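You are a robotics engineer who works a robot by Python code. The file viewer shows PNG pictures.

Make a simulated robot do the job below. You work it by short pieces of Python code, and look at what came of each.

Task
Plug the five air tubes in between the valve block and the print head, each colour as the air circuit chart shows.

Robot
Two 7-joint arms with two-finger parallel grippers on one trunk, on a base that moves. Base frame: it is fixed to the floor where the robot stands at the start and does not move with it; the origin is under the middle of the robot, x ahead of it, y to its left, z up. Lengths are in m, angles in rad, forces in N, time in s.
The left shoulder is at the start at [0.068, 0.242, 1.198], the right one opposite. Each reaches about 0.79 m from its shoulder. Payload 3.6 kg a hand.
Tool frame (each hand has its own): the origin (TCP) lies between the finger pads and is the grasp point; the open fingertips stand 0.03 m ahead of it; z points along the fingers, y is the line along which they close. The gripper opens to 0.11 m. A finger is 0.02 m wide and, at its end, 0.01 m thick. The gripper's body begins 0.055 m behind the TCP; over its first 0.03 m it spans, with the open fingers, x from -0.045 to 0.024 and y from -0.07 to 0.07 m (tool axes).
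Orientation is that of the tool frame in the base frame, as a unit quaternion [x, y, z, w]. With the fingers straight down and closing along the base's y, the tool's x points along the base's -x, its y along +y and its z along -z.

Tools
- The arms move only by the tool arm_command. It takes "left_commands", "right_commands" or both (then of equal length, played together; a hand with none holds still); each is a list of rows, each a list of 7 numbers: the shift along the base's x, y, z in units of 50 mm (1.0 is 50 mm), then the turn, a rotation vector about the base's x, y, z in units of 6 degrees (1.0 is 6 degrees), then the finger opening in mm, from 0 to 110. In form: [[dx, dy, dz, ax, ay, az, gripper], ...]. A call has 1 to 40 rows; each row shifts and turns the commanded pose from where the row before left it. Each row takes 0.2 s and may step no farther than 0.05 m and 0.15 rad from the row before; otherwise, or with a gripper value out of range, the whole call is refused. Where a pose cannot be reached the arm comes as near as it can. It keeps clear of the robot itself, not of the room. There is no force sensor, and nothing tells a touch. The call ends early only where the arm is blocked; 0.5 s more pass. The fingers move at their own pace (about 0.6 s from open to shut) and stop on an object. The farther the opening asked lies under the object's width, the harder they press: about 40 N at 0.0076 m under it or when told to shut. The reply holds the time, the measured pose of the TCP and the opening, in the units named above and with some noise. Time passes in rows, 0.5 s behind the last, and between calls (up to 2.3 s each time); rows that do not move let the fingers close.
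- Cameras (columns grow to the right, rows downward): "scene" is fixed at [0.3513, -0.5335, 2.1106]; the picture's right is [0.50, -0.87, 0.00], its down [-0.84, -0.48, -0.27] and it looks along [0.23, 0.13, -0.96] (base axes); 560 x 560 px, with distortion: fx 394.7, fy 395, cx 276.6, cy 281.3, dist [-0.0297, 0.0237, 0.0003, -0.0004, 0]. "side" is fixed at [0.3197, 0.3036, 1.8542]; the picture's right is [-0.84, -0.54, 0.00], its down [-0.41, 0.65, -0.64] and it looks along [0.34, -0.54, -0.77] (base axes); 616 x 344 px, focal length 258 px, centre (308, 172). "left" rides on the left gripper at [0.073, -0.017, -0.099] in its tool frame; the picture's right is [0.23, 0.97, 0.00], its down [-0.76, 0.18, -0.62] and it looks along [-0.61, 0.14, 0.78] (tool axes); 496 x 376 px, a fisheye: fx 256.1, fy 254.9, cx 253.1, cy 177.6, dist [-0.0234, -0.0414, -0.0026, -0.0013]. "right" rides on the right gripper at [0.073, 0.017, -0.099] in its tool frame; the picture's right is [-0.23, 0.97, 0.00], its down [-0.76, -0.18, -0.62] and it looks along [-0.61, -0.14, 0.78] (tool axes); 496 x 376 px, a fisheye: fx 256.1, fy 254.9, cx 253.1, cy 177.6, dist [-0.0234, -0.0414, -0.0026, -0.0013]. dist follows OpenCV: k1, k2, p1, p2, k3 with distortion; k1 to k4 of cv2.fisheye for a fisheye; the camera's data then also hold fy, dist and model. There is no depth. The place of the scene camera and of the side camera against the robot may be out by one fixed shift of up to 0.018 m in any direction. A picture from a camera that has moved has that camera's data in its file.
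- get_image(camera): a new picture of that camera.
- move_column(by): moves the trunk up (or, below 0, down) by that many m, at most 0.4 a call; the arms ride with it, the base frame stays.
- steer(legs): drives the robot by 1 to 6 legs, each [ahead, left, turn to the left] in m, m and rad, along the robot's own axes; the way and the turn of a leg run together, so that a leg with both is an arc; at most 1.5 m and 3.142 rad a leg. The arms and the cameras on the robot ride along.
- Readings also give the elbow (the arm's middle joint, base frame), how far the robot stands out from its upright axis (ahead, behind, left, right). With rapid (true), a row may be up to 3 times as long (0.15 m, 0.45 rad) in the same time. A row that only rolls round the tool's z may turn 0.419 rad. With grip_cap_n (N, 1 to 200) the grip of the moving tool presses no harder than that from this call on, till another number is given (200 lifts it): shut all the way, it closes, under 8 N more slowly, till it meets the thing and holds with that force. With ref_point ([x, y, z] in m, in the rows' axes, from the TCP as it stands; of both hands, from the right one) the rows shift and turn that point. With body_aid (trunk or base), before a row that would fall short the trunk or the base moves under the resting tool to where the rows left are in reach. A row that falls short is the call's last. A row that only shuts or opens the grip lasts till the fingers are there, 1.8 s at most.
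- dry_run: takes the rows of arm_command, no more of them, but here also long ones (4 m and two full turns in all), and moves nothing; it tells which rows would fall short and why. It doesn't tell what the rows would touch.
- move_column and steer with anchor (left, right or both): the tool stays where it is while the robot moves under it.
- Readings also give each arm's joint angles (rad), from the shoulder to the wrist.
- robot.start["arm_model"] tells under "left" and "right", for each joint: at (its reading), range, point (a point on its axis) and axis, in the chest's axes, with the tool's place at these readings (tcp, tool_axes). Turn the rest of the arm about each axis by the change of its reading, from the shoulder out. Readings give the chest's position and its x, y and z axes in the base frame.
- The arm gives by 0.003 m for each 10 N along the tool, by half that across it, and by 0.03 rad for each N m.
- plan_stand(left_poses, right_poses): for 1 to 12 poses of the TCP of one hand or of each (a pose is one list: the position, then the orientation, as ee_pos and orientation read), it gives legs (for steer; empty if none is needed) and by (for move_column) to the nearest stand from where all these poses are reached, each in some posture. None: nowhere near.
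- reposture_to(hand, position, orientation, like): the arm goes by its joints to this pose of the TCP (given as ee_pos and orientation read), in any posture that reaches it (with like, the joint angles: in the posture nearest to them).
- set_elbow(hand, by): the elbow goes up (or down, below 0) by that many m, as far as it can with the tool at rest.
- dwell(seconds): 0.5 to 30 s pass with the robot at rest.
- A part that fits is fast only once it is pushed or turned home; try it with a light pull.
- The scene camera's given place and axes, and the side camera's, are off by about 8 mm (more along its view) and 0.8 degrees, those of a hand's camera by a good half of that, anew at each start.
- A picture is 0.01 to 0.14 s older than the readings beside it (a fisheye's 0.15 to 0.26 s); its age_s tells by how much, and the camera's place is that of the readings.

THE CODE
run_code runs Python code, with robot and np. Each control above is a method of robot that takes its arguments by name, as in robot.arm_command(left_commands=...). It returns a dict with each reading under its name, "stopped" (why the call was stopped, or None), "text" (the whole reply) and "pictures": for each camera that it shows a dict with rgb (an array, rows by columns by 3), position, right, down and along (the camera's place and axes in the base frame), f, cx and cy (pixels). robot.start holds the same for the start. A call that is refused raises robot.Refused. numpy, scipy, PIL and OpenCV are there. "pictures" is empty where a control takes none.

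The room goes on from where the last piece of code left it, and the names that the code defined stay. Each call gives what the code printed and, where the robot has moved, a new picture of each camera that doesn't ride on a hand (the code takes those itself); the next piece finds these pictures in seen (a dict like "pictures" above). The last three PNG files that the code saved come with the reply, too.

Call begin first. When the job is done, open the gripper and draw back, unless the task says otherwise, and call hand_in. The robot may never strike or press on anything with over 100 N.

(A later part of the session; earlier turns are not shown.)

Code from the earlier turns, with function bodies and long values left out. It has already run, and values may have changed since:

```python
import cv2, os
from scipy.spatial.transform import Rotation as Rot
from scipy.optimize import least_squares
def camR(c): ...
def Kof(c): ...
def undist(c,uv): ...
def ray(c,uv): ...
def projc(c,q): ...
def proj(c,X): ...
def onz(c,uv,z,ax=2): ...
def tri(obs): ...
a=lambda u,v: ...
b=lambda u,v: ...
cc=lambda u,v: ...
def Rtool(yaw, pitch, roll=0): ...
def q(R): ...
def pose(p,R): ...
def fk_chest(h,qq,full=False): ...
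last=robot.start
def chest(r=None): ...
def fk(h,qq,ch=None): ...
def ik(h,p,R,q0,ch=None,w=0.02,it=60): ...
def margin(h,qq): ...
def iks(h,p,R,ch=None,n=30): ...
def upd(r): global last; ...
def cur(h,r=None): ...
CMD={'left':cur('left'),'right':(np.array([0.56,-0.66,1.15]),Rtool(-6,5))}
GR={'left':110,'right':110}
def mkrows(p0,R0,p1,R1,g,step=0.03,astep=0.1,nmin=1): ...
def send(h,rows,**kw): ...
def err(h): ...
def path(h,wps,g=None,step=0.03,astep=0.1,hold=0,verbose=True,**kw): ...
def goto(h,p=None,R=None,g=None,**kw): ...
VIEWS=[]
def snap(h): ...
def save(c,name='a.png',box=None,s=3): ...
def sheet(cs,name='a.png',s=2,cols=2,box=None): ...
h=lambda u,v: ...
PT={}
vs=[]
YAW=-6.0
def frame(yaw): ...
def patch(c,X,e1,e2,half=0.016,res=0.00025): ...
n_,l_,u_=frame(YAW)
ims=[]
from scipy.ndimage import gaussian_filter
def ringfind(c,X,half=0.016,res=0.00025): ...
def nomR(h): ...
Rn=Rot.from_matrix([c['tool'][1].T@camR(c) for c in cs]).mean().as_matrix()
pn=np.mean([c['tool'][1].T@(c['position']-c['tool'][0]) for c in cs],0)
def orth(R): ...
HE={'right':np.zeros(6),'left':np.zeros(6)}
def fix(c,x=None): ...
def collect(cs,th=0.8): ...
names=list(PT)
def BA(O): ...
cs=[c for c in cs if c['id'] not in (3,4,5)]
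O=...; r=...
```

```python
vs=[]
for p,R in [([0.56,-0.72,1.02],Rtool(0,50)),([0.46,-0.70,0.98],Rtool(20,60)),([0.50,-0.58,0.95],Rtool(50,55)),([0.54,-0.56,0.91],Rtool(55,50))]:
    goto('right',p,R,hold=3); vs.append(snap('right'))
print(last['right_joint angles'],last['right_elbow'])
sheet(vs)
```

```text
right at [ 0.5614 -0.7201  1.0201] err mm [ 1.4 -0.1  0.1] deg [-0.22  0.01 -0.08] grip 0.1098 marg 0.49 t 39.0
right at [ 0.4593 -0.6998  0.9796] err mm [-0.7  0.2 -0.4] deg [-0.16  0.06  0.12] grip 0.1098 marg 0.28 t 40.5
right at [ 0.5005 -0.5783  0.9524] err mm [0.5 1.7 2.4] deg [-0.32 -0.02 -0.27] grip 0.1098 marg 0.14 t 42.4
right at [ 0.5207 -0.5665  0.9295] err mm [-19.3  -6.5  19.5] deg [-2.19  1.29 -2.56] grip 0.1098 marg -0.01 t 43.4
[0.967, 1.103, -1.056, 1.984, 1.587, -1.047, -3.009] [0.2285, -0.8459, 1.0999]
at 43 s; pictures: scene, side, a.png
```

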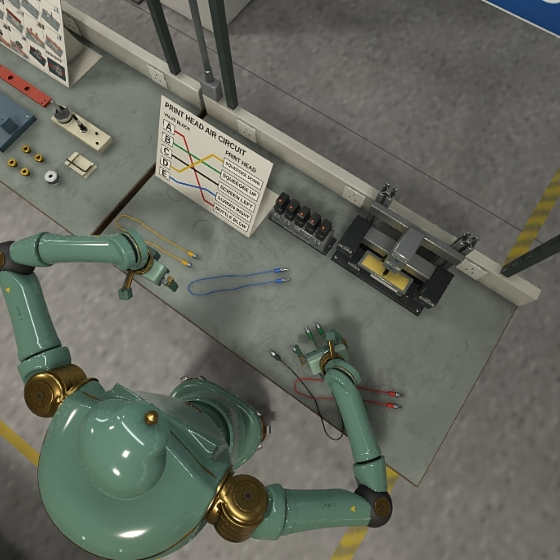

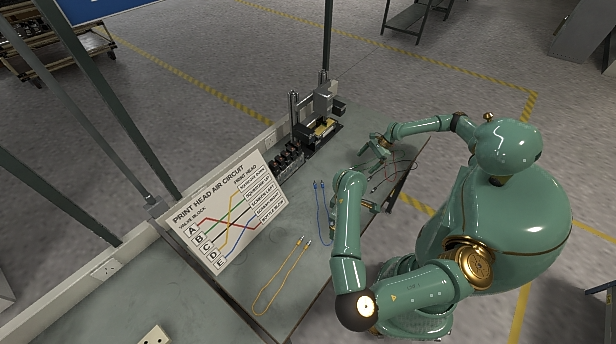

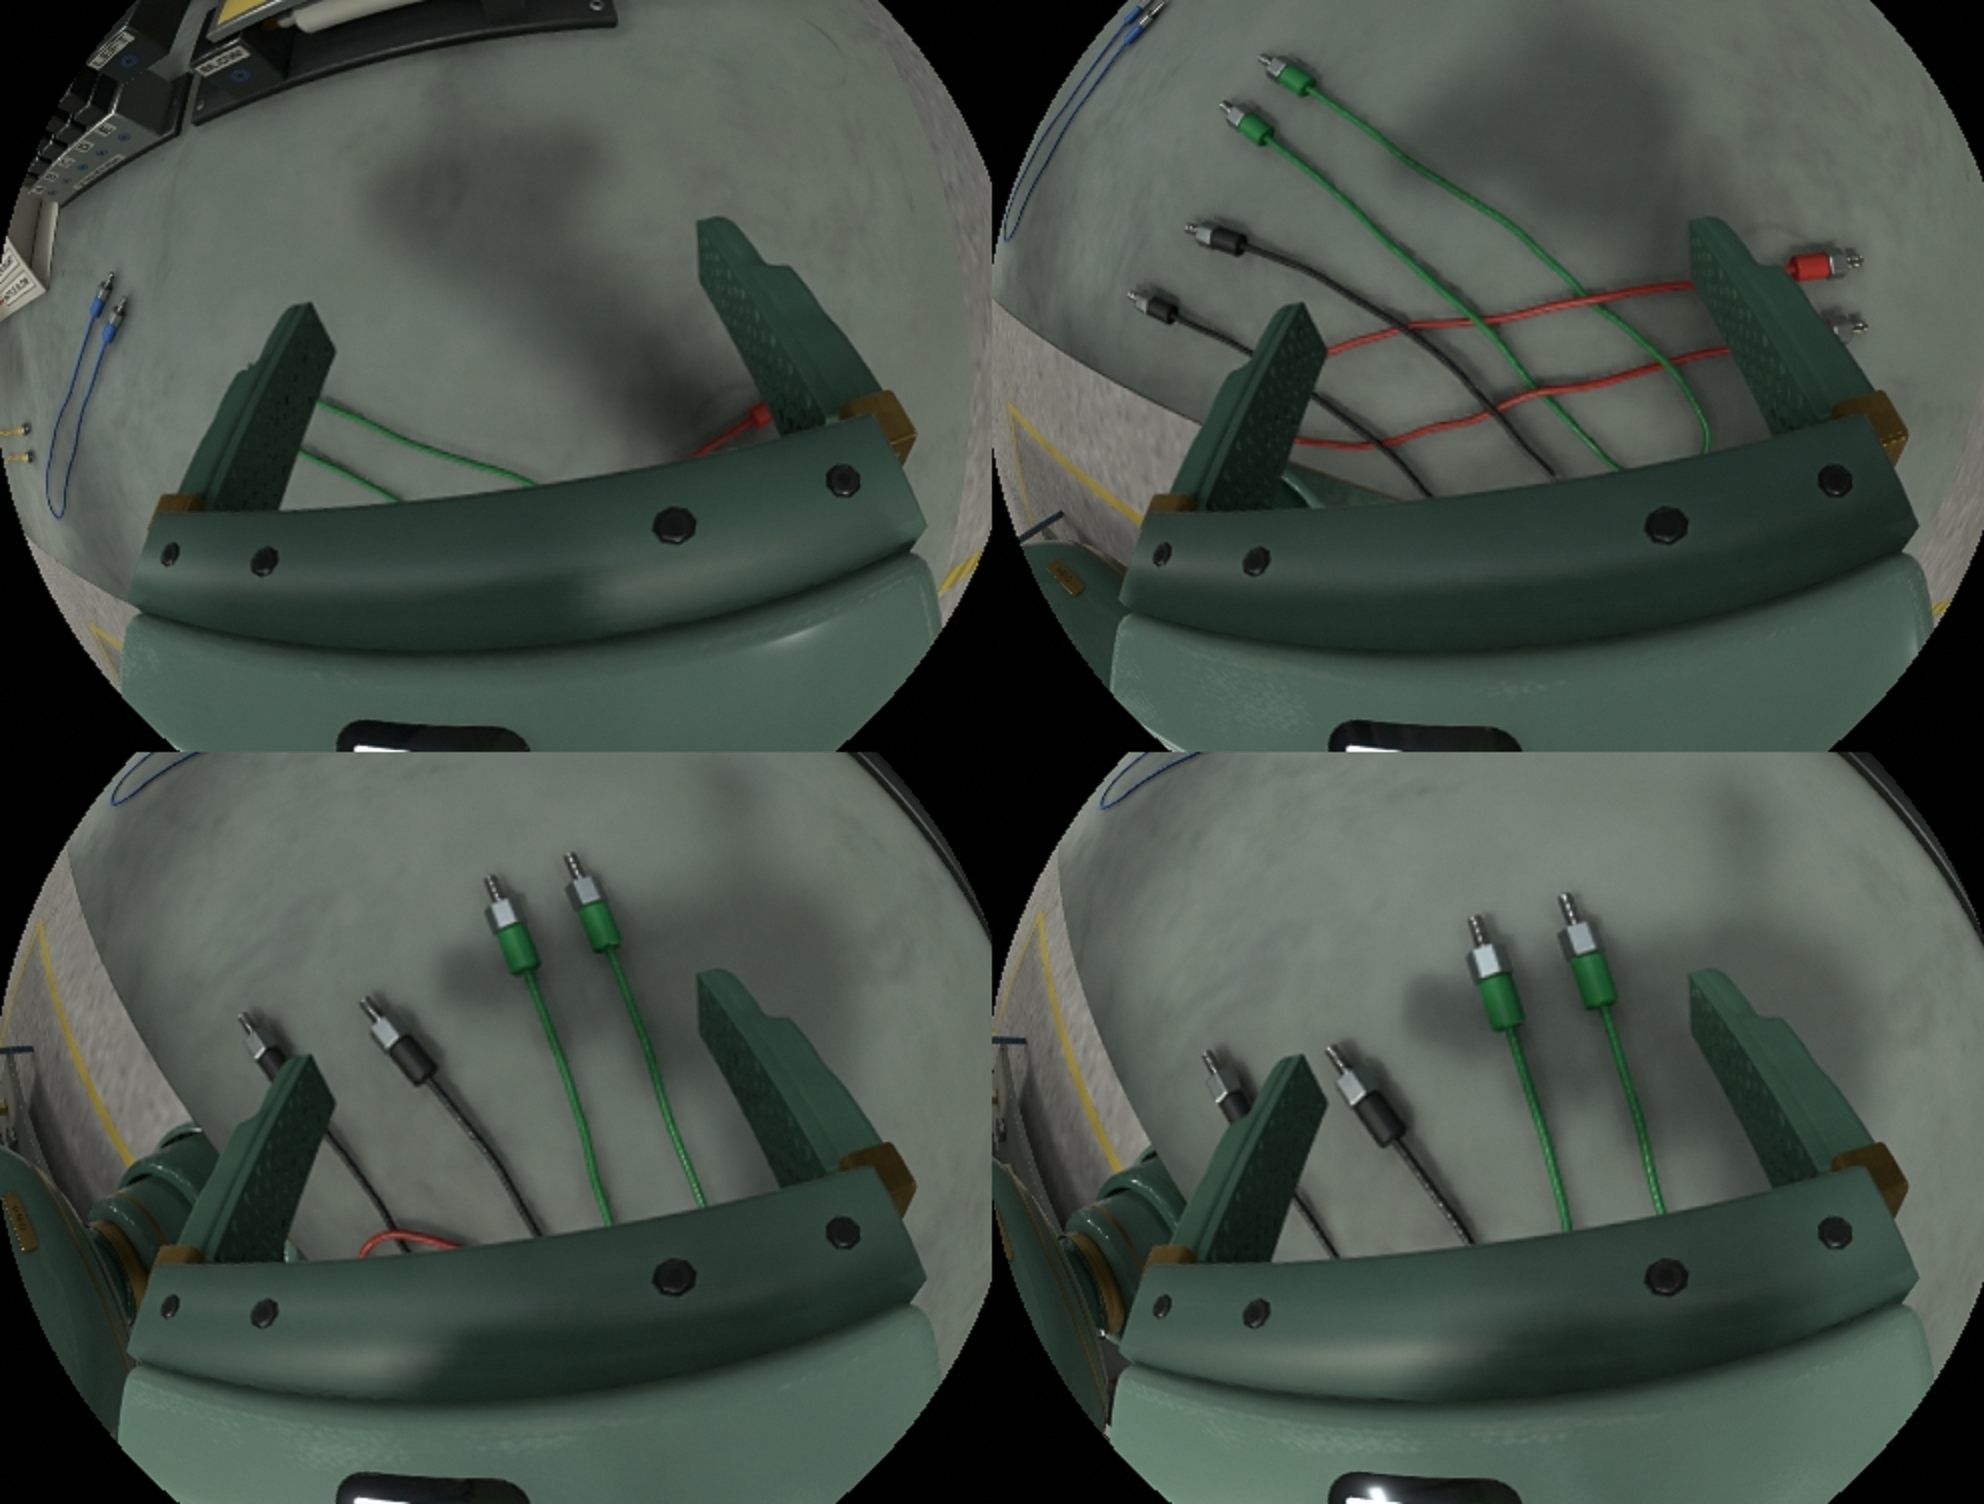

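```python
print(last['text'])
save(vs[1],'a.png',box=(150,120,390,260),s=7)
save(vs[3],'b.png',box=(150,55,340,210),s=8)
```

```text
time_s: 43.4
left_ee_pos: [0.4401, -0.1009, 1.122]
left_orientation: [0.0, 1.0, 0.001, -0.001]
left_grip_width: 0.1098
left_joint angles: [2.002, 0.963, -1.532, 2.068, 2.602, -2.154, 1.88]
left_elbow: [0.2919, 0.1455, 1.2583]
right_ee_pos: [0.5207, -0.5665, 0.9295]
right_orientation: [0.849, 0.419, 0.289, -0.14]
right_grip_width: 0.1098
right_joint angles: [0.967, 1.103, -1.056, 1.984, 1.587, -1.047, -3.009]
right_elbow: [0.2285, -0.8459, 1.0999]
right hand out of reach, approached as far as the arm can: row 2 (row 2: joint 7 at its end (1 is at the shoulder); short by 0.029 m and 0.052 rad)
right joints allow a turn about the tool's z of: [5.934, 0.0]
trunk travel left (down, up): [-0.314, 0.449]
robot x, y, heading: [0.0291, -0.3369, -0.003]
stands out: [0.558, 0.286, 0.545, 0.583]
chest position: [0.0806, -0.337, 1.2003]
chest axes: [[0.9906, -0.0013, -0.1365], [0.0013, 1.0, 0.0], [0.1365, -0.0002, 0.9906]]
at 43 s; pictures: a.png, b.png
```

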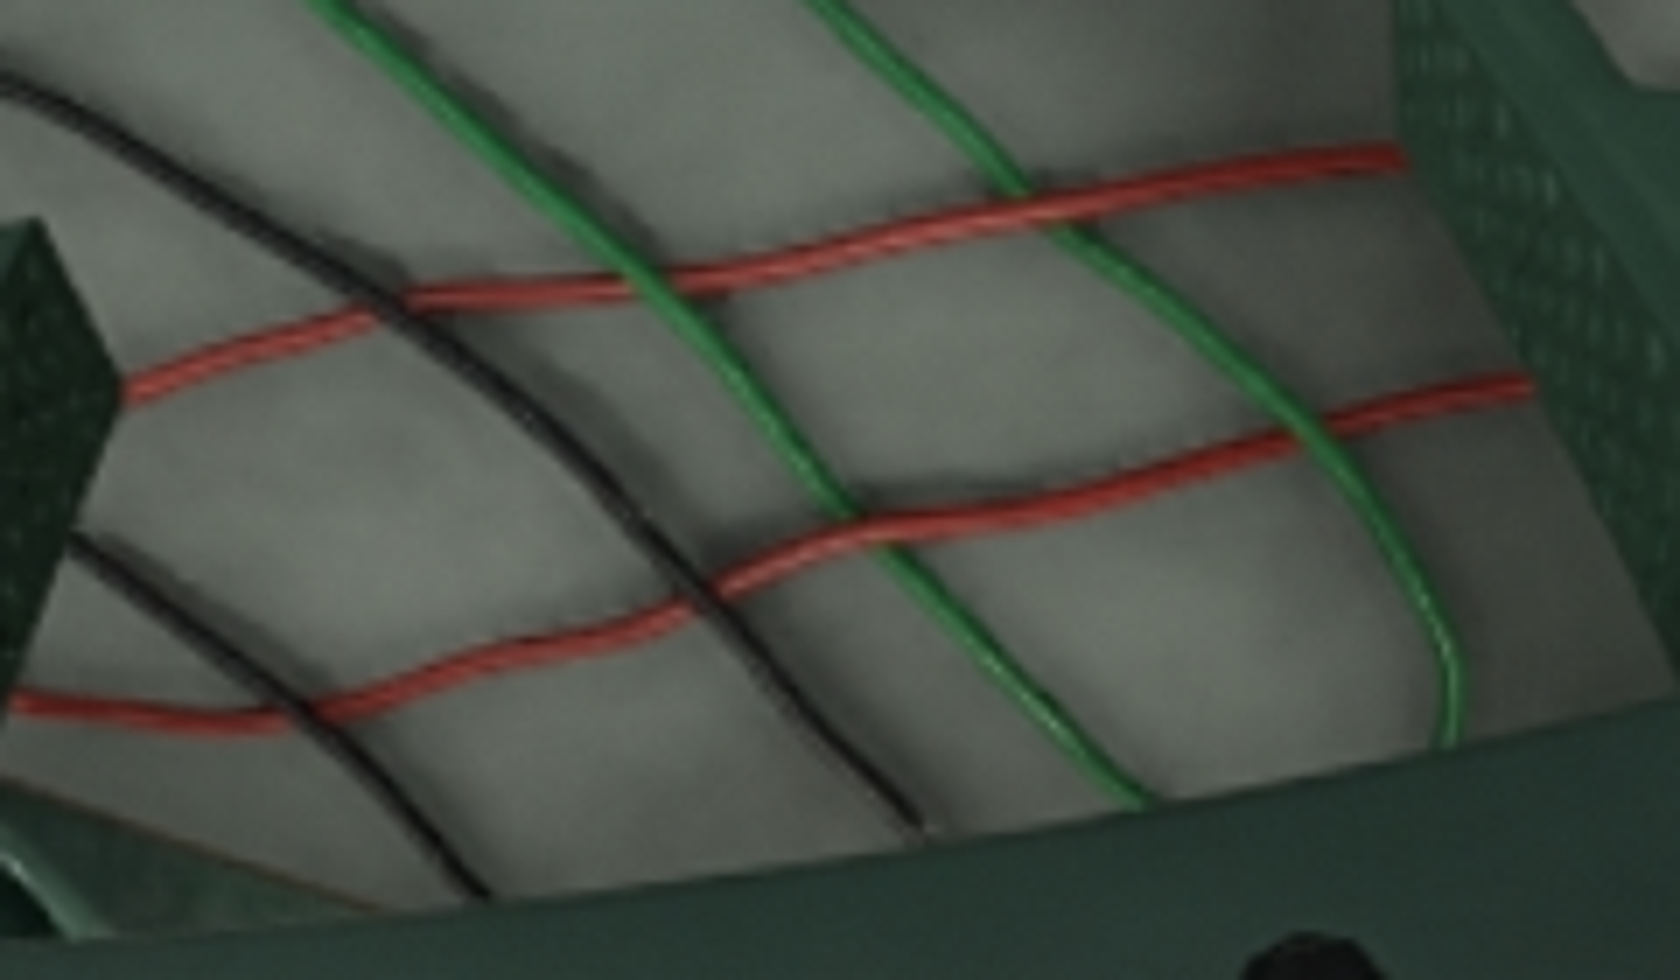

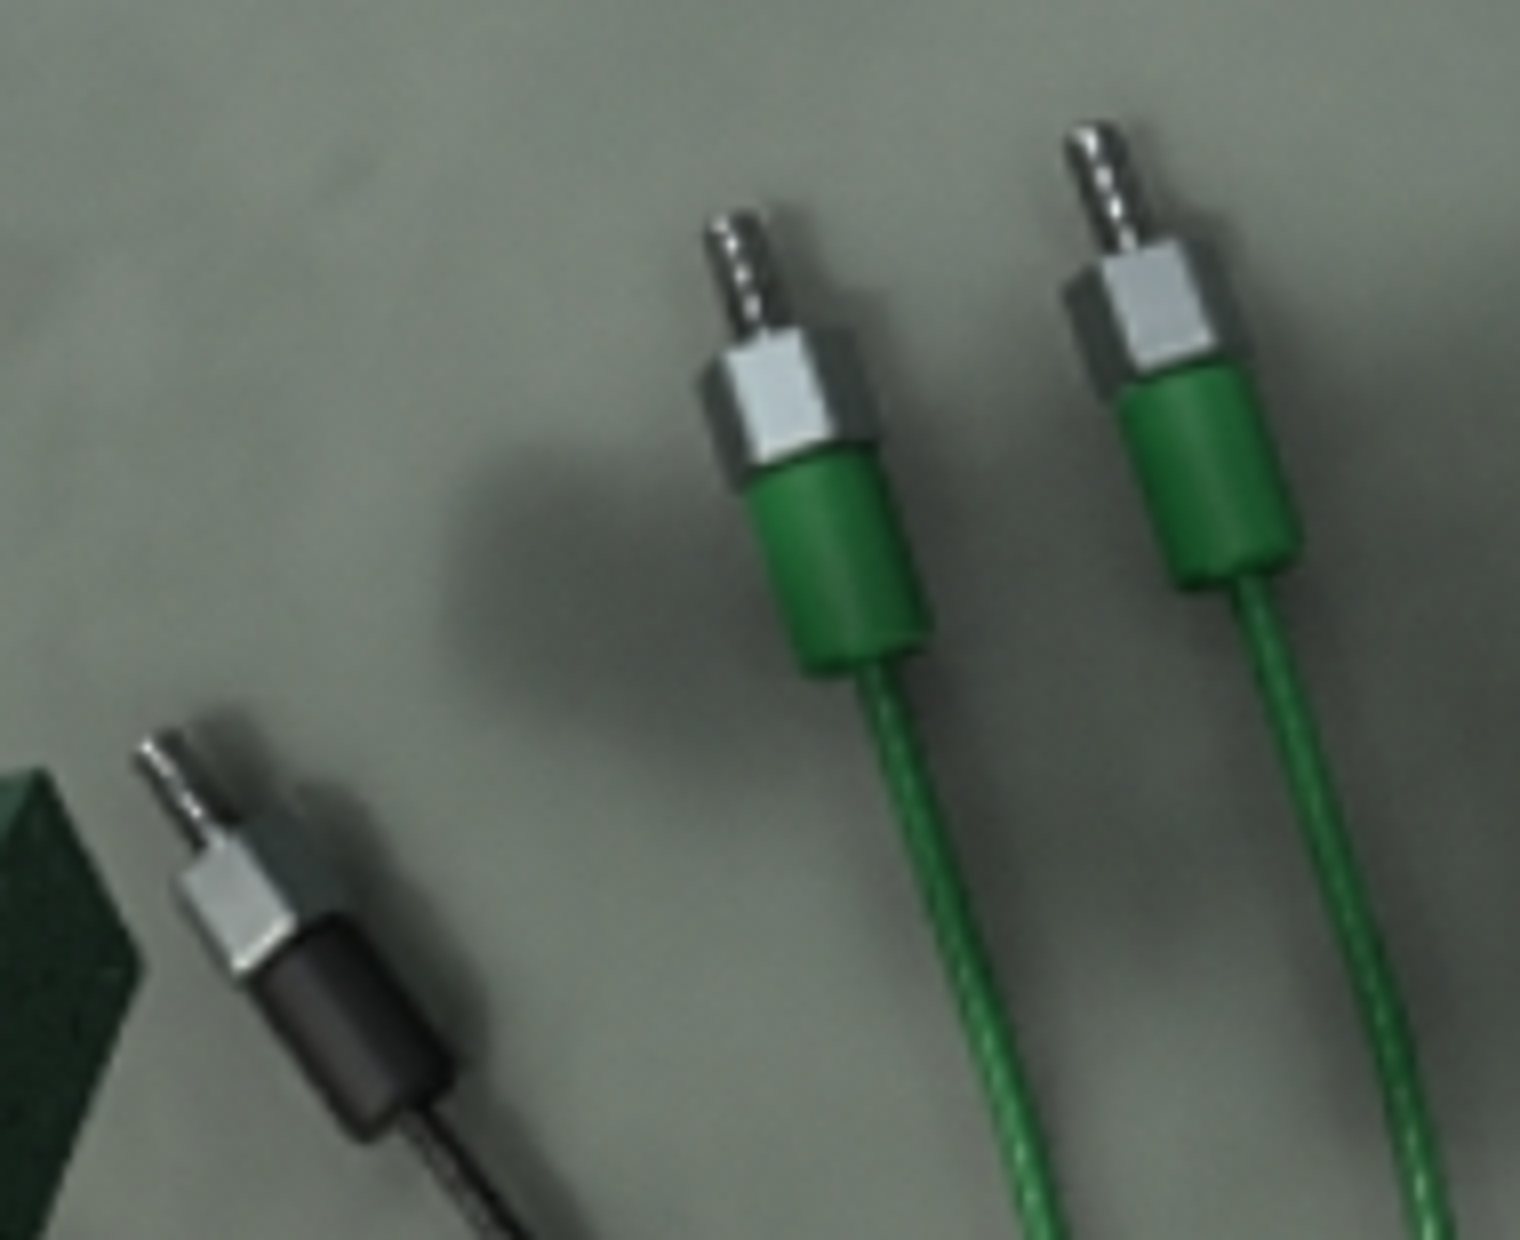

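```python
def send(h,rows,**kw):
    r=None
    for i in range(0,len(rows),40):
        r=upd(robot.arm_command(**{h+'_commands':rows[i:i+40]},**kw))
        if 'out of reach' in r['text'] or 'short by' in r['text']: r['stopped']=r.get('stopped') or 'short'
        if r.get('stopped'): break
    return r
print(CMD['right'][0])
CMD['right']=cur('right')
goto('right',[0.52,-0.66,1.05],Rtool(10,45))
f=[fix(c) for c in vs]
z=lambda u,v:(150+u/8-.5,55+v/8-.5)
for nm,o in [('G1 tip',[(f[1],h(1222-992,104)),(f[2],h(490,877-752)),(f[3],z(732,215))]),
             ('G1 rear',[(f[1],h(1267-992,138)),(f[2],h(526,969-752)),(f[3],z(868,655))]),
             ('G2 tip',[(f[1],h(1261-992,58)),(f[2],h(571,854-752)),(f[3],z(1090,125))]),
             ('G2 rear',[(f[1],h(1307-992,88)),(f[2],h(609,947-752)),(f[3],z(1238,570))]),
             ('K2 tip',[(f[1],h(1186-992,230)),(f[2],h(365,999-752)),(f[3],z(158,740))]),
             ('K2 rear',[(f[1],h(1241-992,243)),(f[2],h(425,1076-752)),(f[3],z(410,1108))])]:
    print(nm,*tri(o))
```

```text
[ 0.54 -0.56  0.91]
right at [ 0.5195 -0.6639  1.0505] err mm [-0.5 -3.9  0.5] deg [ 0.15 -0.19 -0.14] grip 0.1098 marg 0.25 t 45.6
G1 tip [ 0.5629 -0.5046  0.8606] [array([ 0.1, -0. ]), array([0.8, 0. ]), array([-0.9, -0.1])]
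G1 rear [ 0.5392 -0.5432  0.8571] [array([-0.2,  0.3]), array([1.1, 0.6]), array([-0.7, -1. ])]
G2 tip [ 0.593  -0.5249  0.8586] [array([ 0.2, -0.5]), array([-0. ,  0.3]), array([-0.7,  0.1])]
G2 rear [ 0.5682 -0.5645  0.8592] [array([-0.1,  0.2]), array([0.7, 0.5]), array([-0.5, -0.7])]
K2 tip [ 0.4853 -0.4934  0.8599] [array([ 0.5, -0.8]), array([-0.1,  0.9]), array([-1.1, -0.4])]
K2 rear [ 0.4777 -0.5391  0.8618] [array([-0.8,  1. ]), array([2.1, 0.6]), array([-0.6, -1.5])]
at 46 s; pictures: scene, side
```

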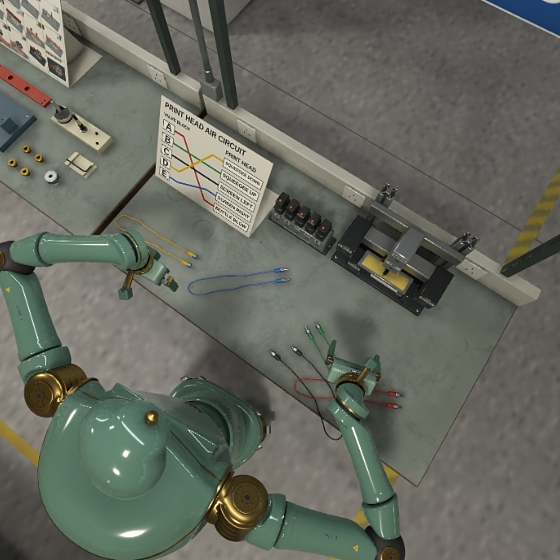

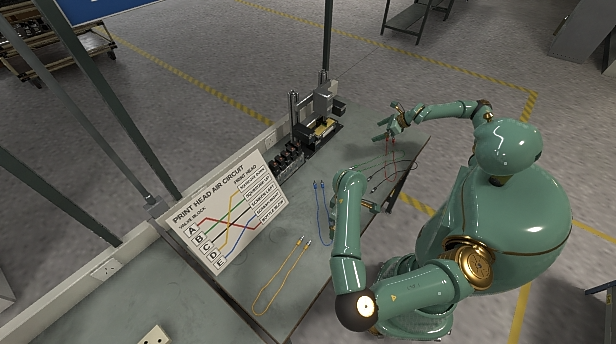

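```python
for p,R in [([0.58,-0.15,1.08],Rtool(-30,20)),([0.68,-0.33,0.88],Rtool(-55,45)),([0.58,-0.05,0.88],Rtool(-92,45)),([0.79,-0.26,0.91],Rtool(-6,45))]:
    print(p)
    for s in iks('left',p,R,n=25)[:8]: print('  ',s.round(2),margin('left',s).min().round(2),fk('left',s)[2][3])
```

```text
[0.58, -0.15, 1.08]
   [ 1.08  1.07 -1.02  2.17  0.78 -0.8  -2.13] 0.34 [0.2488 0.1657 1.1085]
   [ 0.58  0.62 -0.29  2.17  1.05 -1.24 -2.61] 0.34 [0.2364 0.0796 0.9765]
   [-0.75  2.31  0.51  2.17 -0.15 -0.65 -0.7 ] 0.25 [0.2873 0.1252 1.3185]
   [-0.66  2.44  0.36  2.17 -0.28 -0.71 -0.42] 0.12 [0.2952 0.0975 1.3494]
   [ 0.56  0.56 -0.24  2.17 -2.8   1.29 -0.22] 0.07 [0.2361 0.0655 0.9659]
   [ 2.31  0.91 -2.51  2.17 -0.03 -0.61 -0.91] 0.06 [0.2816 0.1413 1.2942]
   [ 0.53  0.45 -0.16  2.17 -2.84  1.39 -0.36] 0.02 [0.2363 0.0365 0.9484]
   [ 2.35  0.88 -2.57  2.17 -0.09 -0.63 -0.82] 0.0 [0.284  0.1348 1.3048]
[0.68, -0.33, 0.88]
   [ 1.31  0.27 -1.46  1.04 -1.87  0.7  -0.48] 0.67 [ 0.3852 -0.0409  1.08  ]
   [ 1.26  0.26 -1.37  1.04 -1.96  0.76 -0.51] 0.66 [ 0.3807 -0.0425  1.0691]
   [ 1.23  0.25 -1.31  1.04 -2.01  0.8  -0.53] 0.66 [ 0.3781 -0.0441  1.063 ]
   [ 1.7   0.14 -2.32  1.04 -0.47  0.24 -0.91] 0.24 [ 0.4118 -0.074   1.1755]
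   [ 1.71  0.13 -2.35  1.04 -0.37  0.24 -0.99] 0.21 [ 0.4121 -0.0767  1.1783]
   [ 0.92  0.01 -0.52  1.04 -2.7   1.24 -0.94] 0.16 [ 0.3377 -0.1057  0.9941]
   [ 0.97  0.08 -0.68  1.04  1.22 -1.16  2.94] 0.07 [ 0.3457 -0.0875  1.0037]
   [ 1.78  0.04 -2.56  1.04  0.37  0.25 -1.55] 0.01 [ 0.4133 -0.098   1.1959]
[0.58, -0.05, 0.88]
   [ 0.92  0.68 -0.64  1.05 -2.05  1.85 -2.12] 0.81 [0.2959 0.0875 1.0354]
   [ 0.83  0.53 -0.29  1.05  2.1  -2.1   2.31] 0.69 [0.2966 0.0564 1.0067]
   [ 0.86  0.6  -0.43  1.05 -2.29  1.99 -2.19] 0.58 [0.2954 0.0709 1.0178]
   [ 0.86  0.59 -0.4   1.05 -2.33  2.01 -2.21] 0.54 [0.2956 0.0678 1.0153]
   [ 0.85  0.57 -0.36  1.05 -2.37  2.04 -2.22] 0.49 [0.2958 0.0643 1.0124]
   [ 1.6   0.79 -2.1   1.05 -0.75  1.27 -2.23] 0.47 [0.335  0.1084 1.1589]
   [ 0.84  0.55 -0.32  1.05 -2.43  2.08 -2.25] 0.43 [0.2962 0.0598 1.009 ]
   [ 1.66 -0.06  2.22  1.05 -0.77 -2.04  1.2 ] 0.34 [ 0.4116 -0.0921  1.1651]
[0.79, -0.26, 0.91]
   [ 1.32 -0.05 -1.06  0.48  0.78 -0.87 -2.36] 0.35 [ 0.3927 -0.1373  1.0944]
   [ 1.56 -0.06 -2.13  0.48  1.58 -0.61 -2.18] 0.34 [ 0.4046 -0.1382  1.1384]
   [ 1.59 -0.08 -2.26  0.49 -1.73  0.57  0.66] 0.31 [ 0.405  -0.1416  1.1433]
   [ 1.21 -0.18 -0.35  0.48  0.25 -0.92 -2.59] 0.22 [ 0.3815 -0.1612  1.0773]
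   [ 1.21 -0.2  -0.27  0.48  0.19 -0.93 -2.62] 0.2 [ 0.3804 -0.1643  1.0764]
   [ 1.2  -0.25 -0.03  0.48  0.01 -0.91 -2.71] 0.15 [ 0.3775 -0.1749  1.0762]
   [ 1.2  -0.28  0.06  0.48 -0.06 -0.91 -2.74] 0.13 [ 0.3767 -0.1786  1.077 ]
   [ 1.2  -0.28  0.06  0.48  2.6   0.91 -0.08] 0.13 [ 0.3766 -0.1787  1.0768]
at 46 s; pictures: none, as the robot has not moved
```

```python
def repost(h,p,R,like):
    r=upd(robot.reposture_to(hand=h,position=list(map(float,p)),orientation=q(R),like=list(map(float,like))))
    CMD[h]=(np.array(p,float),R); print(h,'repost',err(h),last[h+'_joint angles'],r['stopped']); return r
goto('right',[0.52,-0.72,1.1],Rtool(0,35))
repost('left',[0.55,-0.15,1.15],Rtool(-25,20),[1.08,1.07,-1.02,2.17,0.78,-0.8,-2.13])
d=robot.dry_run(left_commands=mkrows(*CMD['left'],[0.68,-0.33,1.0],Rtool(-10,15),110)); print(d)
```

```text
right at [ 0.5206 -0.7241  1.0994] err mm [ 0.6 -4.1 -0.6] deg [0.2  0.23 0.11] grip 0.1098 marg 0.23 t 46.7
left repost (array([ 0.5,  0.9, -0.7]), array([0.0524, 0.264 , 0.034 ])) [1.23, 1.089, -0.965, 2.33, 0.96, -1.122, -1.925] None
{'stopped': None, 'text': 'every row is in reach', 'every row is in reach': '', 'pictures': {}}
at 51 s; pictures: scene, side
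```

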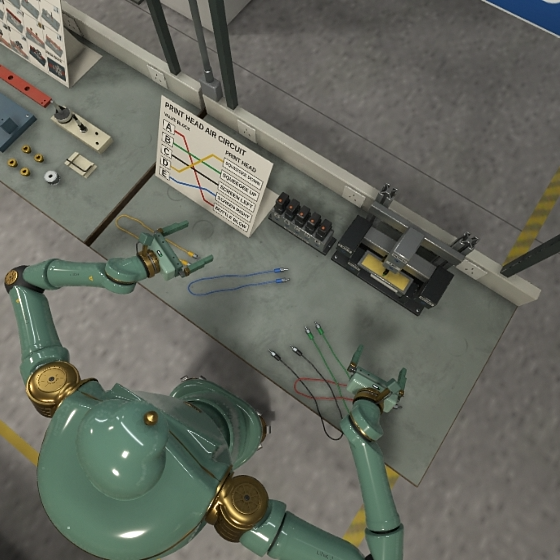

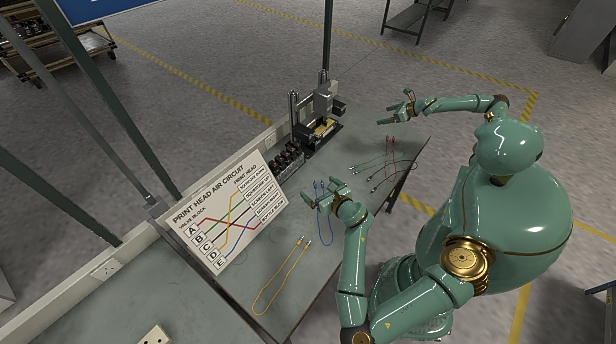

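```python
CMD['right']=(CMD['right'][0]+np.array([0,-0.004,0]),CMD['right'][1])
def path(h,wps,g=None,step=0.03,astep=0.1,hold=0,verbose=True,check=True,**kw):
    if g is not None: GR[h]=g
    p0,R0=CMD[h]; rows=[]
    for p1,R1 in wps:
        p1=p0 if p1 is None else np.array(p1,float); R1=R0 if R1 is None else R1
        rows+=mkrows(p0,R0,p1,R1,GR[h],step,astep); p0,R0=p1,R1
    if check and len(rows)<=40:
        d=robot.dry_run(**{h+'_commands':rows})
        if 'every row is in reach' not in d['text']:
            print(d['text']); raise RuntimeError('dry run')
    rows+=[[0,0,0,0,0,0,GR[h]]]*hold
    r=send(h,rows,**kw); CMD[h]=(p0,R0)
    e=err(h)
    if verbose: print(h,'at',cur(h)[0],'err mm',e[0].round(1),'deg',e[1].round(2),'grip',last[h+'_grip_width'],'marg',margin(h,last[h+'_joint angles']).min().round(2),'t',last['time_s'])
    if r.get('stopped'):
        print(r['text']); CMD[h]=cur(h); raise RuntimeError('stopped')
    return r
vl=[]
for p,R in [([0.66,-0.33,1.02],Rtool(-10,15)),([0.73,-0.34,0.94],Rtool(-10,20)),([0.72,-0.36,0.97],Rtool(-6,42)),([0.70,-0.40,0.98],Rtool(-35,25,20)),([0.70,-0.42,0.99],Rtool(-15,20,-20)),([0.68,-0.47,1.0],Rtool(-40,15,0))]:
    goto('left',p,R,hold=3); vl.append(snap('left'))
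sheet(vl,s=1.3,cols=3)
```

```text
left at [ 0.6595 -0.3312  1.0201] err mm [-0.5 -1.2  0.1] deg [-0.15  0.19  0.03] grip 0.1098 marg 0.67 t 53.1
left at [ 0.7283 -0.3394  0.9405] err mm [-1.7  0.6  0.5] deg [0.01 0.1  0.2 ] grip 0.1098 marg 0.51 t 54.8
left at [ 0.7201 -0.3605  0.9705] err mm [ 0.1 -0.5  0.5] deg [-0.01  0.26 -0.16] grip 0.1098 marg 0.38 t 56.3
left at [ 0.7017 -0.4001  0.9803] err mm [ 1.7 -0.1  0.3] deg [0.15 0.21 0.23] grip 0.1098 marg 0.54 t 58.6
left at [ 0.7003 -0.4205  0.9907] err mm [ 0.3 -0.5  0.7] deg [ 0.19  0.17 -0.12] grip 0.1098 marg 0.39 t 61.1
left at [ 0.6803 -0.4698  1.0011] err mm [0.3 0.2 1.1] deg [-0.18 -0.33  0.3 ] grip 0.1098 marg 0.45 t 63.5
at 64 s; pictures: scene, side, a.png
```

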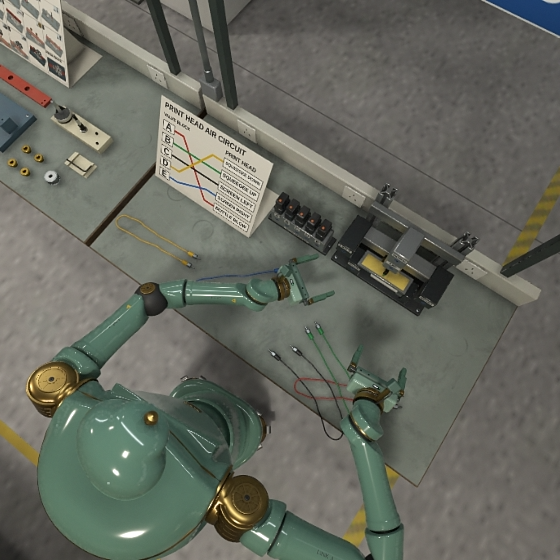

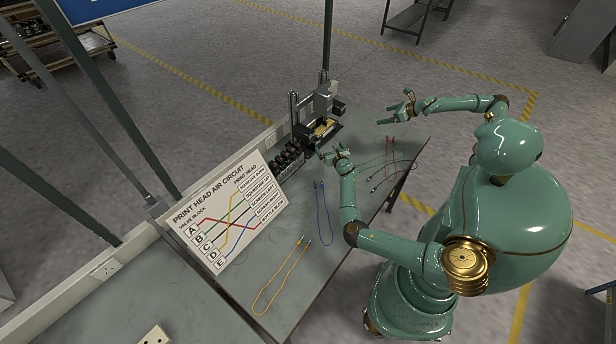

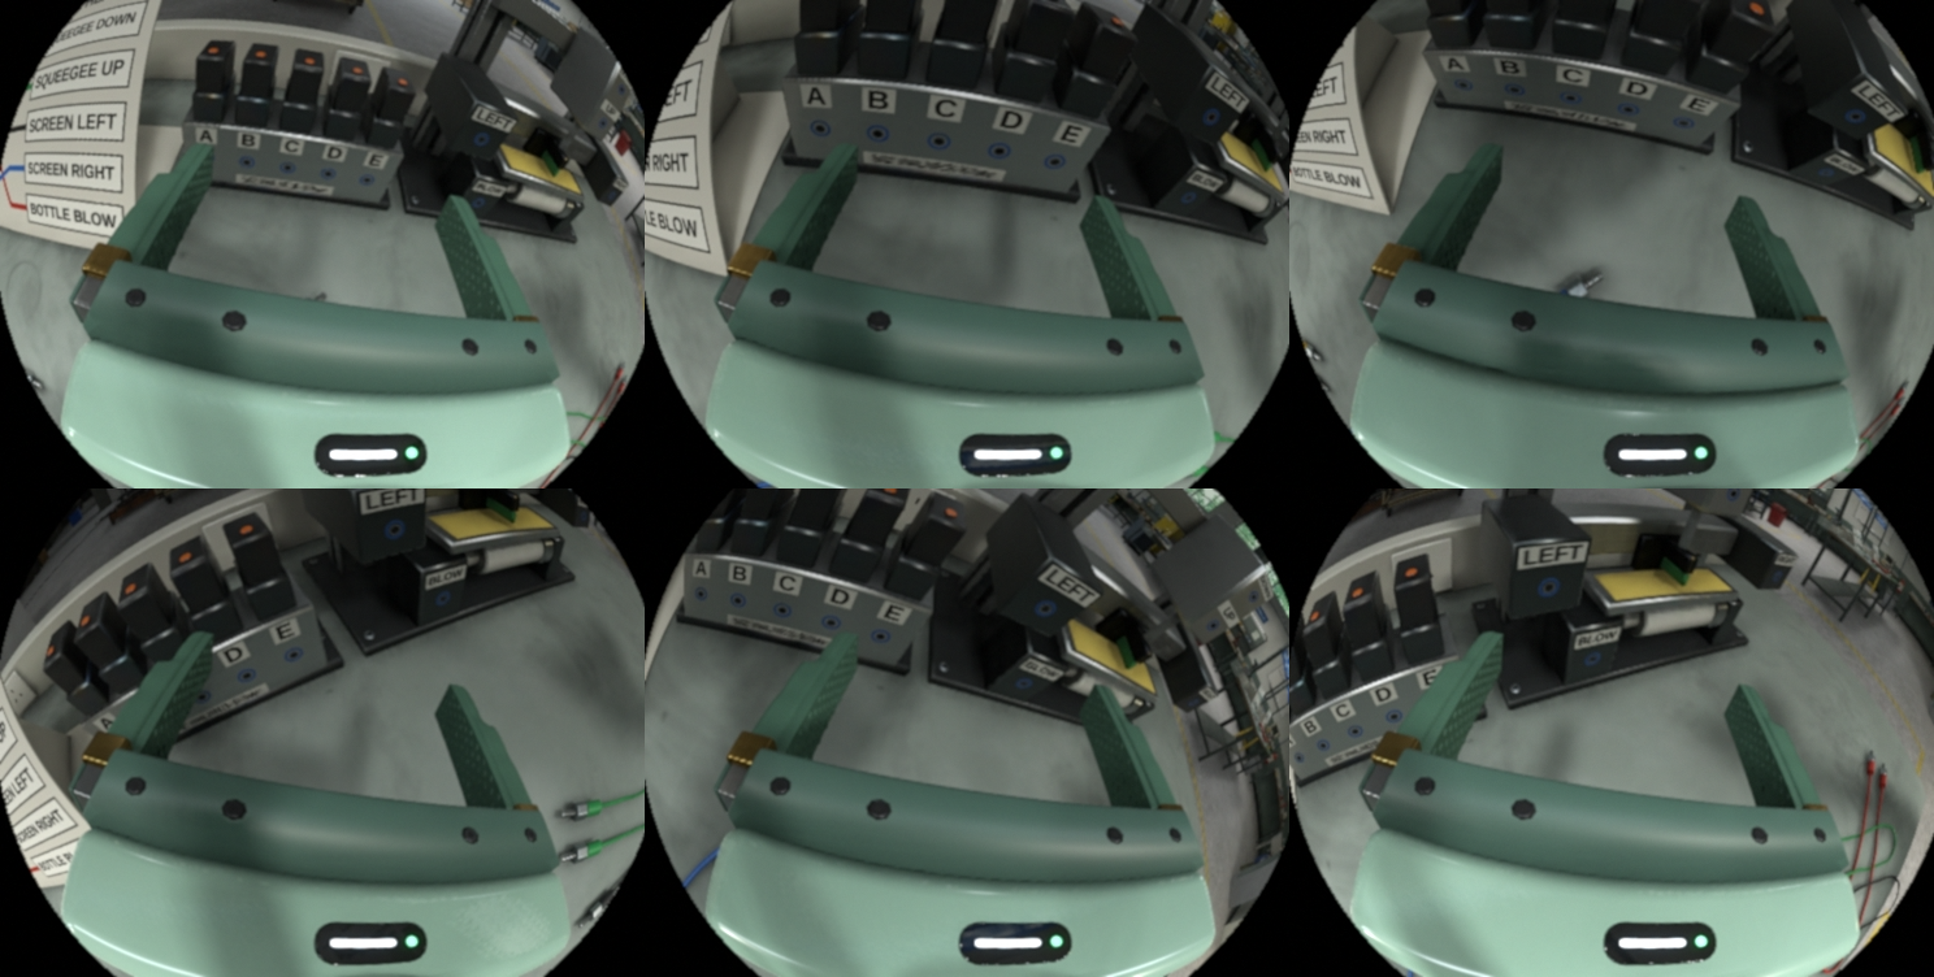

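```python
NOMT={}
for hh,s in [('right',1),('left',-1)]:
    cs=[c for c in VIEWS if c['hand']==hh and c['id'] not in (3,4,5)]
    Rn=Rot.from_matrix([c['tool'][1].T@orth(camR(c)) for c in cs]).mean().as_matrix()
    pn=np.mean([c['tool'][1].T@(c['position']-c['tool'][0]) for c in cs],0)
    print(hh,Rn.T,pn)
    NOMT[hh]=(np.array([0.073,0.017*s,-0.099]),Rn)
# symmetrise nominal rotation
Mi=np.diag([1,-1,1.]); Ms=np.diag([-1,1,1.])
Rr=orth(0.75*NOMT['right'][1]+0.25*Mi@NOMT['left'][1]@Ms)
NOMT['right']=(NOMT['right'][0],Rr); NOMT['left']=(NOMT['left'][0],Mi@Rr@Ms)
def toolfromcam(c):
    pn,Rn=NOMT[c['hand']]; R=orth(camR(c))@Rn.T; return c['position']-R@pn,R
def toolest(c,w):
    ps=[toolfromcam(c),c['tool'],c['cmd']]; w=np.array(w,float)/sum(w)
    return sum(wi*p[0] for wi,p in zip(w,ps)),orth(sum(wi*p[1] for wi,p in zip(w,ps)))
def mount(hh,x=None):
    x=HE[hh] if x is None else x
    pn,Rn=NOMT[hh]; return pn+Rn@x[:3],Rn@Rot.from_rotvec(x[3:6]).as_matrix()
def camat(c,T,x=None):
    pm,Rm=mount(c['hand'],x); d=dict(c); d['position']=T[0]+T[1]@pm; d['right'],d['down'],d['along']=(T[1]@Rm).T; d['T']=T
    return d
cs=[c for c in VIEWS if c['id'] not in (3,4,5,18,19,20,21)]
def BA2(O,w,free=False,sp=0.0004,sa=0.002,apply=True):
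    ids=sorted(set(o[0]['id'] for o in O)); T0={i:toolest(VIEWS[i],w) for i in ids}
    by={i:[o for o in O if o[0]['id']==i] for i in ids}
    n0=12+3*len(names)
    def res(x):
        out=[];pr=[]
        for j,i in enumerate(ids):
            c=VIEWS[i]; T=T0[i]
            if free:
                d=x[n0+6*j:n0+6*j+6]; T=(T[0]+d[:3],Rot.from_rotvec(d[3:]).as_matrix()@T[1]); pr.append(np.r_[d[:3]/sp,d[3:]/sa]*0.15)
            cf=camat(c,T,x[:6] if c['hand']=='right' else x[6:12])
            X=np.array([x[12+3*names.index(o[1]):15+3*names.index(o[1])] for o in by[i]])
            out.append((proj(cf,X)-np.array([o[2] for o in by[i]])).ravel())
        if free: pr.append(x[:12]/np.array([.004]*3+[.008]*3+[.004]*3+[.008]*3)*0.15)
        return np.concatenate(out+pr)
    x0=np.r_[HE['right'],HE['left'],np.concatenate([PT[k] for k in names]),np.zeros(6*len(ids) if free else 0)]
    s=least_squares(res,x0,loss='soft_l1',f_scale=0.4,x_scale=0.001)
    r=res(s.x)[:2*len(O)]
    print(w,free,'n',len(O),'rms',np.sqrt((r**2).mean()).round(3),'HE',(s.x[:3]*1000).round(1),np.degrees(s.x[3:6]).round(2),(s.x[6:9]*1000).round(1),np.degrees(s.x[9:12]).round(2))
    if apply:
        HE['right']=s.x[:6];HE['left']=s.x[6:12]
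        for i,k in enumerate(names): PT[k]=s.x[12+3*i:15+3*i]
    return s
O=collect(cs,0.75); BA2(O,[1,0,0]); O=collect(cs,0.75)
for w in [[1,0,0],[0,1,0],[0,0,1],[1,1,0],[1,1,1],[1,1,3]]: BA2(O,w,apply=False)
```

```text
right [[-0.2274  0.9738 -0.0005]
 [-0.7617 -0.1782 -0.6229]
 [-0.6067 -0.1413  0.7823]] [ 0.0736  0.0167 -0.0988]
left [[ 0.2273  0.9738  0.0003]
 [-0.7617  0.178  -0.6231]
 [-0.6068  0.1414  0.7822]] [ 0.0736 -0.0172 -0.0986]
[1, 0, 0] False n 81 rms 0.777 HE [ 3.1 -3.3  4.6] [-0.18 -0.39  0.23] [-1.9 -1.2 -2.7] [-0.35  0.12  0.3 ]
[1, 0, 0] False n 82 rms 0.775 HE [ 3.2 -3.3  4.6] [-0.18 -0.43  0.22] [-1.2 -1.  -2.6] [-0.33 -0.01  0.21]
[0, 1, 0] False n 82 rms 0.594 HE [ 1.7 -4.3  6.3] [-0.21 -0.35  0.25] [-1.3 -1.4 -2.6] [-0.13 -0.09 -0.11]
[0, 0, 1] False n 82 rms 0.81 HE [ 1.8 -0.8  5.2] [-0.15 -0.09  0.13] [-2.   4.7 -2.6] [0.54 0.2  0.26]
[1, 1, 0] False n 82 rms 0.493 HE [ 2.6 -3.7  5.7] [-0.22 -0.4   0.23] [-1.1 -0.9 -2.4] [-0.21 -0.1   0.  ]
[1, 1, 1] False n 82 rms 0.499 HE [ 2.4 -2.5  5.5] [-0.17 -0.31  0.17] [-1.2  1.1 -2.3] [ 0.09 -0.05  0.08]
[1, 1, 3] False n 82 rms 0.594 HE [ 2.3 -1.9  5.3] [-0.16 -0.25  0.15] [-1.3  2.5 -2.4] [0.29 0.03 0.15]
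at 64 s; pictures: none, as the robot has not moved
```

```python
s=BA2(O,[1,1,0],free=True,sp=0.0004,sa=0.0016)
sd=np.sqrt(np.diag(np.linalg.inv(s.jac.T@s.jac)))*0.15*1000
print(sd[:12].round(2))
for i,k in enumerate(names): print(k,PT[k],sd[12+3*i:15+3*i].round(2),sum(o[1]==k for o in O))
V=np.array([PT[k] for k in 'ABCDE']); print('valve yaw',np.degrees(np.arctan(-np.polyfit(V[:,1],V[:,0],1)[0])),np.linalg.norm(np.diff(V,axis=0),axis=1))
d=PT['LEFT']-PT['RIGHT']; print('head yaw',np.degrees(np.arctan2(-d[0],d[1])),np.linalg.norm(d))
n_,l_,u_=frame(-6.2)
for k in names: print(k,PT[k]@n_,PT[k]@l_)
for hh in HE: print(hh,mount(hh)[0])
```

```text
[1, 1, 0] True n 82 rms 0.05 HE [ 2.1 -2.4  5.3] [-0.02 -0.28  0.19] [-1.1 -0.7 -3.2] [-0.22  0.08 -0.14]
[0.49 0.51 0.57 1.69 1.45 1.27 0.56 0.68 0.6  2.38 1.86 1.52]
DOWN [ 0.7865 -0.6419  1.1262] [0.88 0.45 0.5 ] 4
UP [ 0.7861 -0.6419  1.0661] [0.75 0.43 0.53] 7
RIGHT [ 0.7711 -0.7813  0.9797] [0.76 0.5  0.72] 5
LEFT [ 0.7996 -0.5031  0.9792] [0.64 0.41 0.51] 13
BLOW [ 0.7947 -0.5529  0.8943] [0.7  0.47 0.62] 7
B [ 0.8217 -0.2941  0.8958] [0.79 0.53 0.75] 8
C [ 0.8176 -0.3339  0.8958] [0.72 0.45 0.69] 10
D [ 0.8134 -0.3737  0.896 ] [0.68 0.42 0.63] 12
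A [ 0.8261 -0.254   0.8955] [0.87 0.68 0.83] 6
E [ 0.8092 -0.4136  0.8961] [0.66 0.41 0.6 ] 10
valve yaw -6.012437208066513 [0.0403 0.04   0.0401 0.0401]
head yaw -5.836210554170386 0.2796510270572752
DOWN 0.8512011659023745 -0.5531773128136575
UP 0.8508778917931986 -0.5532655576278042
RIGHT 0.8510059796980038 -0.6934819160926117
LEFT 0.8492303993396814 -0.4138369324564799
BLOW 0.8497940836999717 -0.46380274683880524
B 0.8486700021551257 -0.2036182083504007
C 0.8488362043831589 -0.2436210556405304
D 0.8490074747333446 -0.28368617074835567
A 0.8486792148394288 -0.16333085934911845
E 0.8491668240361934 -0.32373719633107223
right [ 0.0711  0.0187 -0.0934]
left [ 0.0753 -0.0186 -0.1011]
at 64 s; pictures: none, as the robot has not moved
```

```python
YAW=-5.9
n_,l_,u_=frame(YAW)
D0=np.mean([PT[k]@n_ for k in names]); print(D0,[round((PT[k]@n_-D0)*1000,1) for k in names])
def measure(h,n=3,imgs=True):
    Ts=[];cs=[]
    for i in range(n):
        upd(robot.dwell(seconds=0.5)); c=snap(h); cs.append(c); Ts+= [c['tool'],toolfromcam(c)]
    T=(np.mean([t[0] for t in Ts],0),orth(sum(t[1] for t in Ts)))
    c=camat(cs[-1],T); c['rgb']=np.mean([x['rgb'] for x in cs],0).round().astype(np.uint8); c['sd']=np.std([t[0] for t in Ts],0)
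    VIEWS[c['id']]=c
    return c
goto('left',[0.62,-0.40,1.05],Rtool(-85,-5))
goto('right',[0.62,-0.53,1.07],Rtool(-6,45),g=20)
cl=measure('left'); cr=measure('right')
print(cl['sd'],cr['sd'],cl['T'][0]-CMD['left'][0],cr['T'][0]-CMD['right'][0])
save(cl,'a.png'); save(cr,'b.png')
```

```text
0.8475955772520267 [np.float64(0.7), np.float64(0.4), np.float64(-0.2), np.float64(-0.5), np.float64(-0.2), np.float64(-0.0), np.float64(-0.0), np.float64(-0.1), np.float64(0.2), np.float64(-0.1)]
left at [ 0.62   -0.3993  1.0518] err mm [0.  0.7 1.8] deg [0.06 0.11 0.04] grip 0.1098 marg 0.72 t 65.9
right at [ 0.6194 -0.5293  1.0704] err mm [-0.6  0.7  0.4] deg [-0.04 -0.11 -0.22] grip 0.0196 marg 0.59 t 67.9
[0.0002 0.001  0.0005] [0.0001 0.0002 0.0005] [ 0.0003 -0.0004  0.0021] [-0.0003  0.0005  0.0002]
at 71 s; pictures: scene, side, a.png, b.png
```

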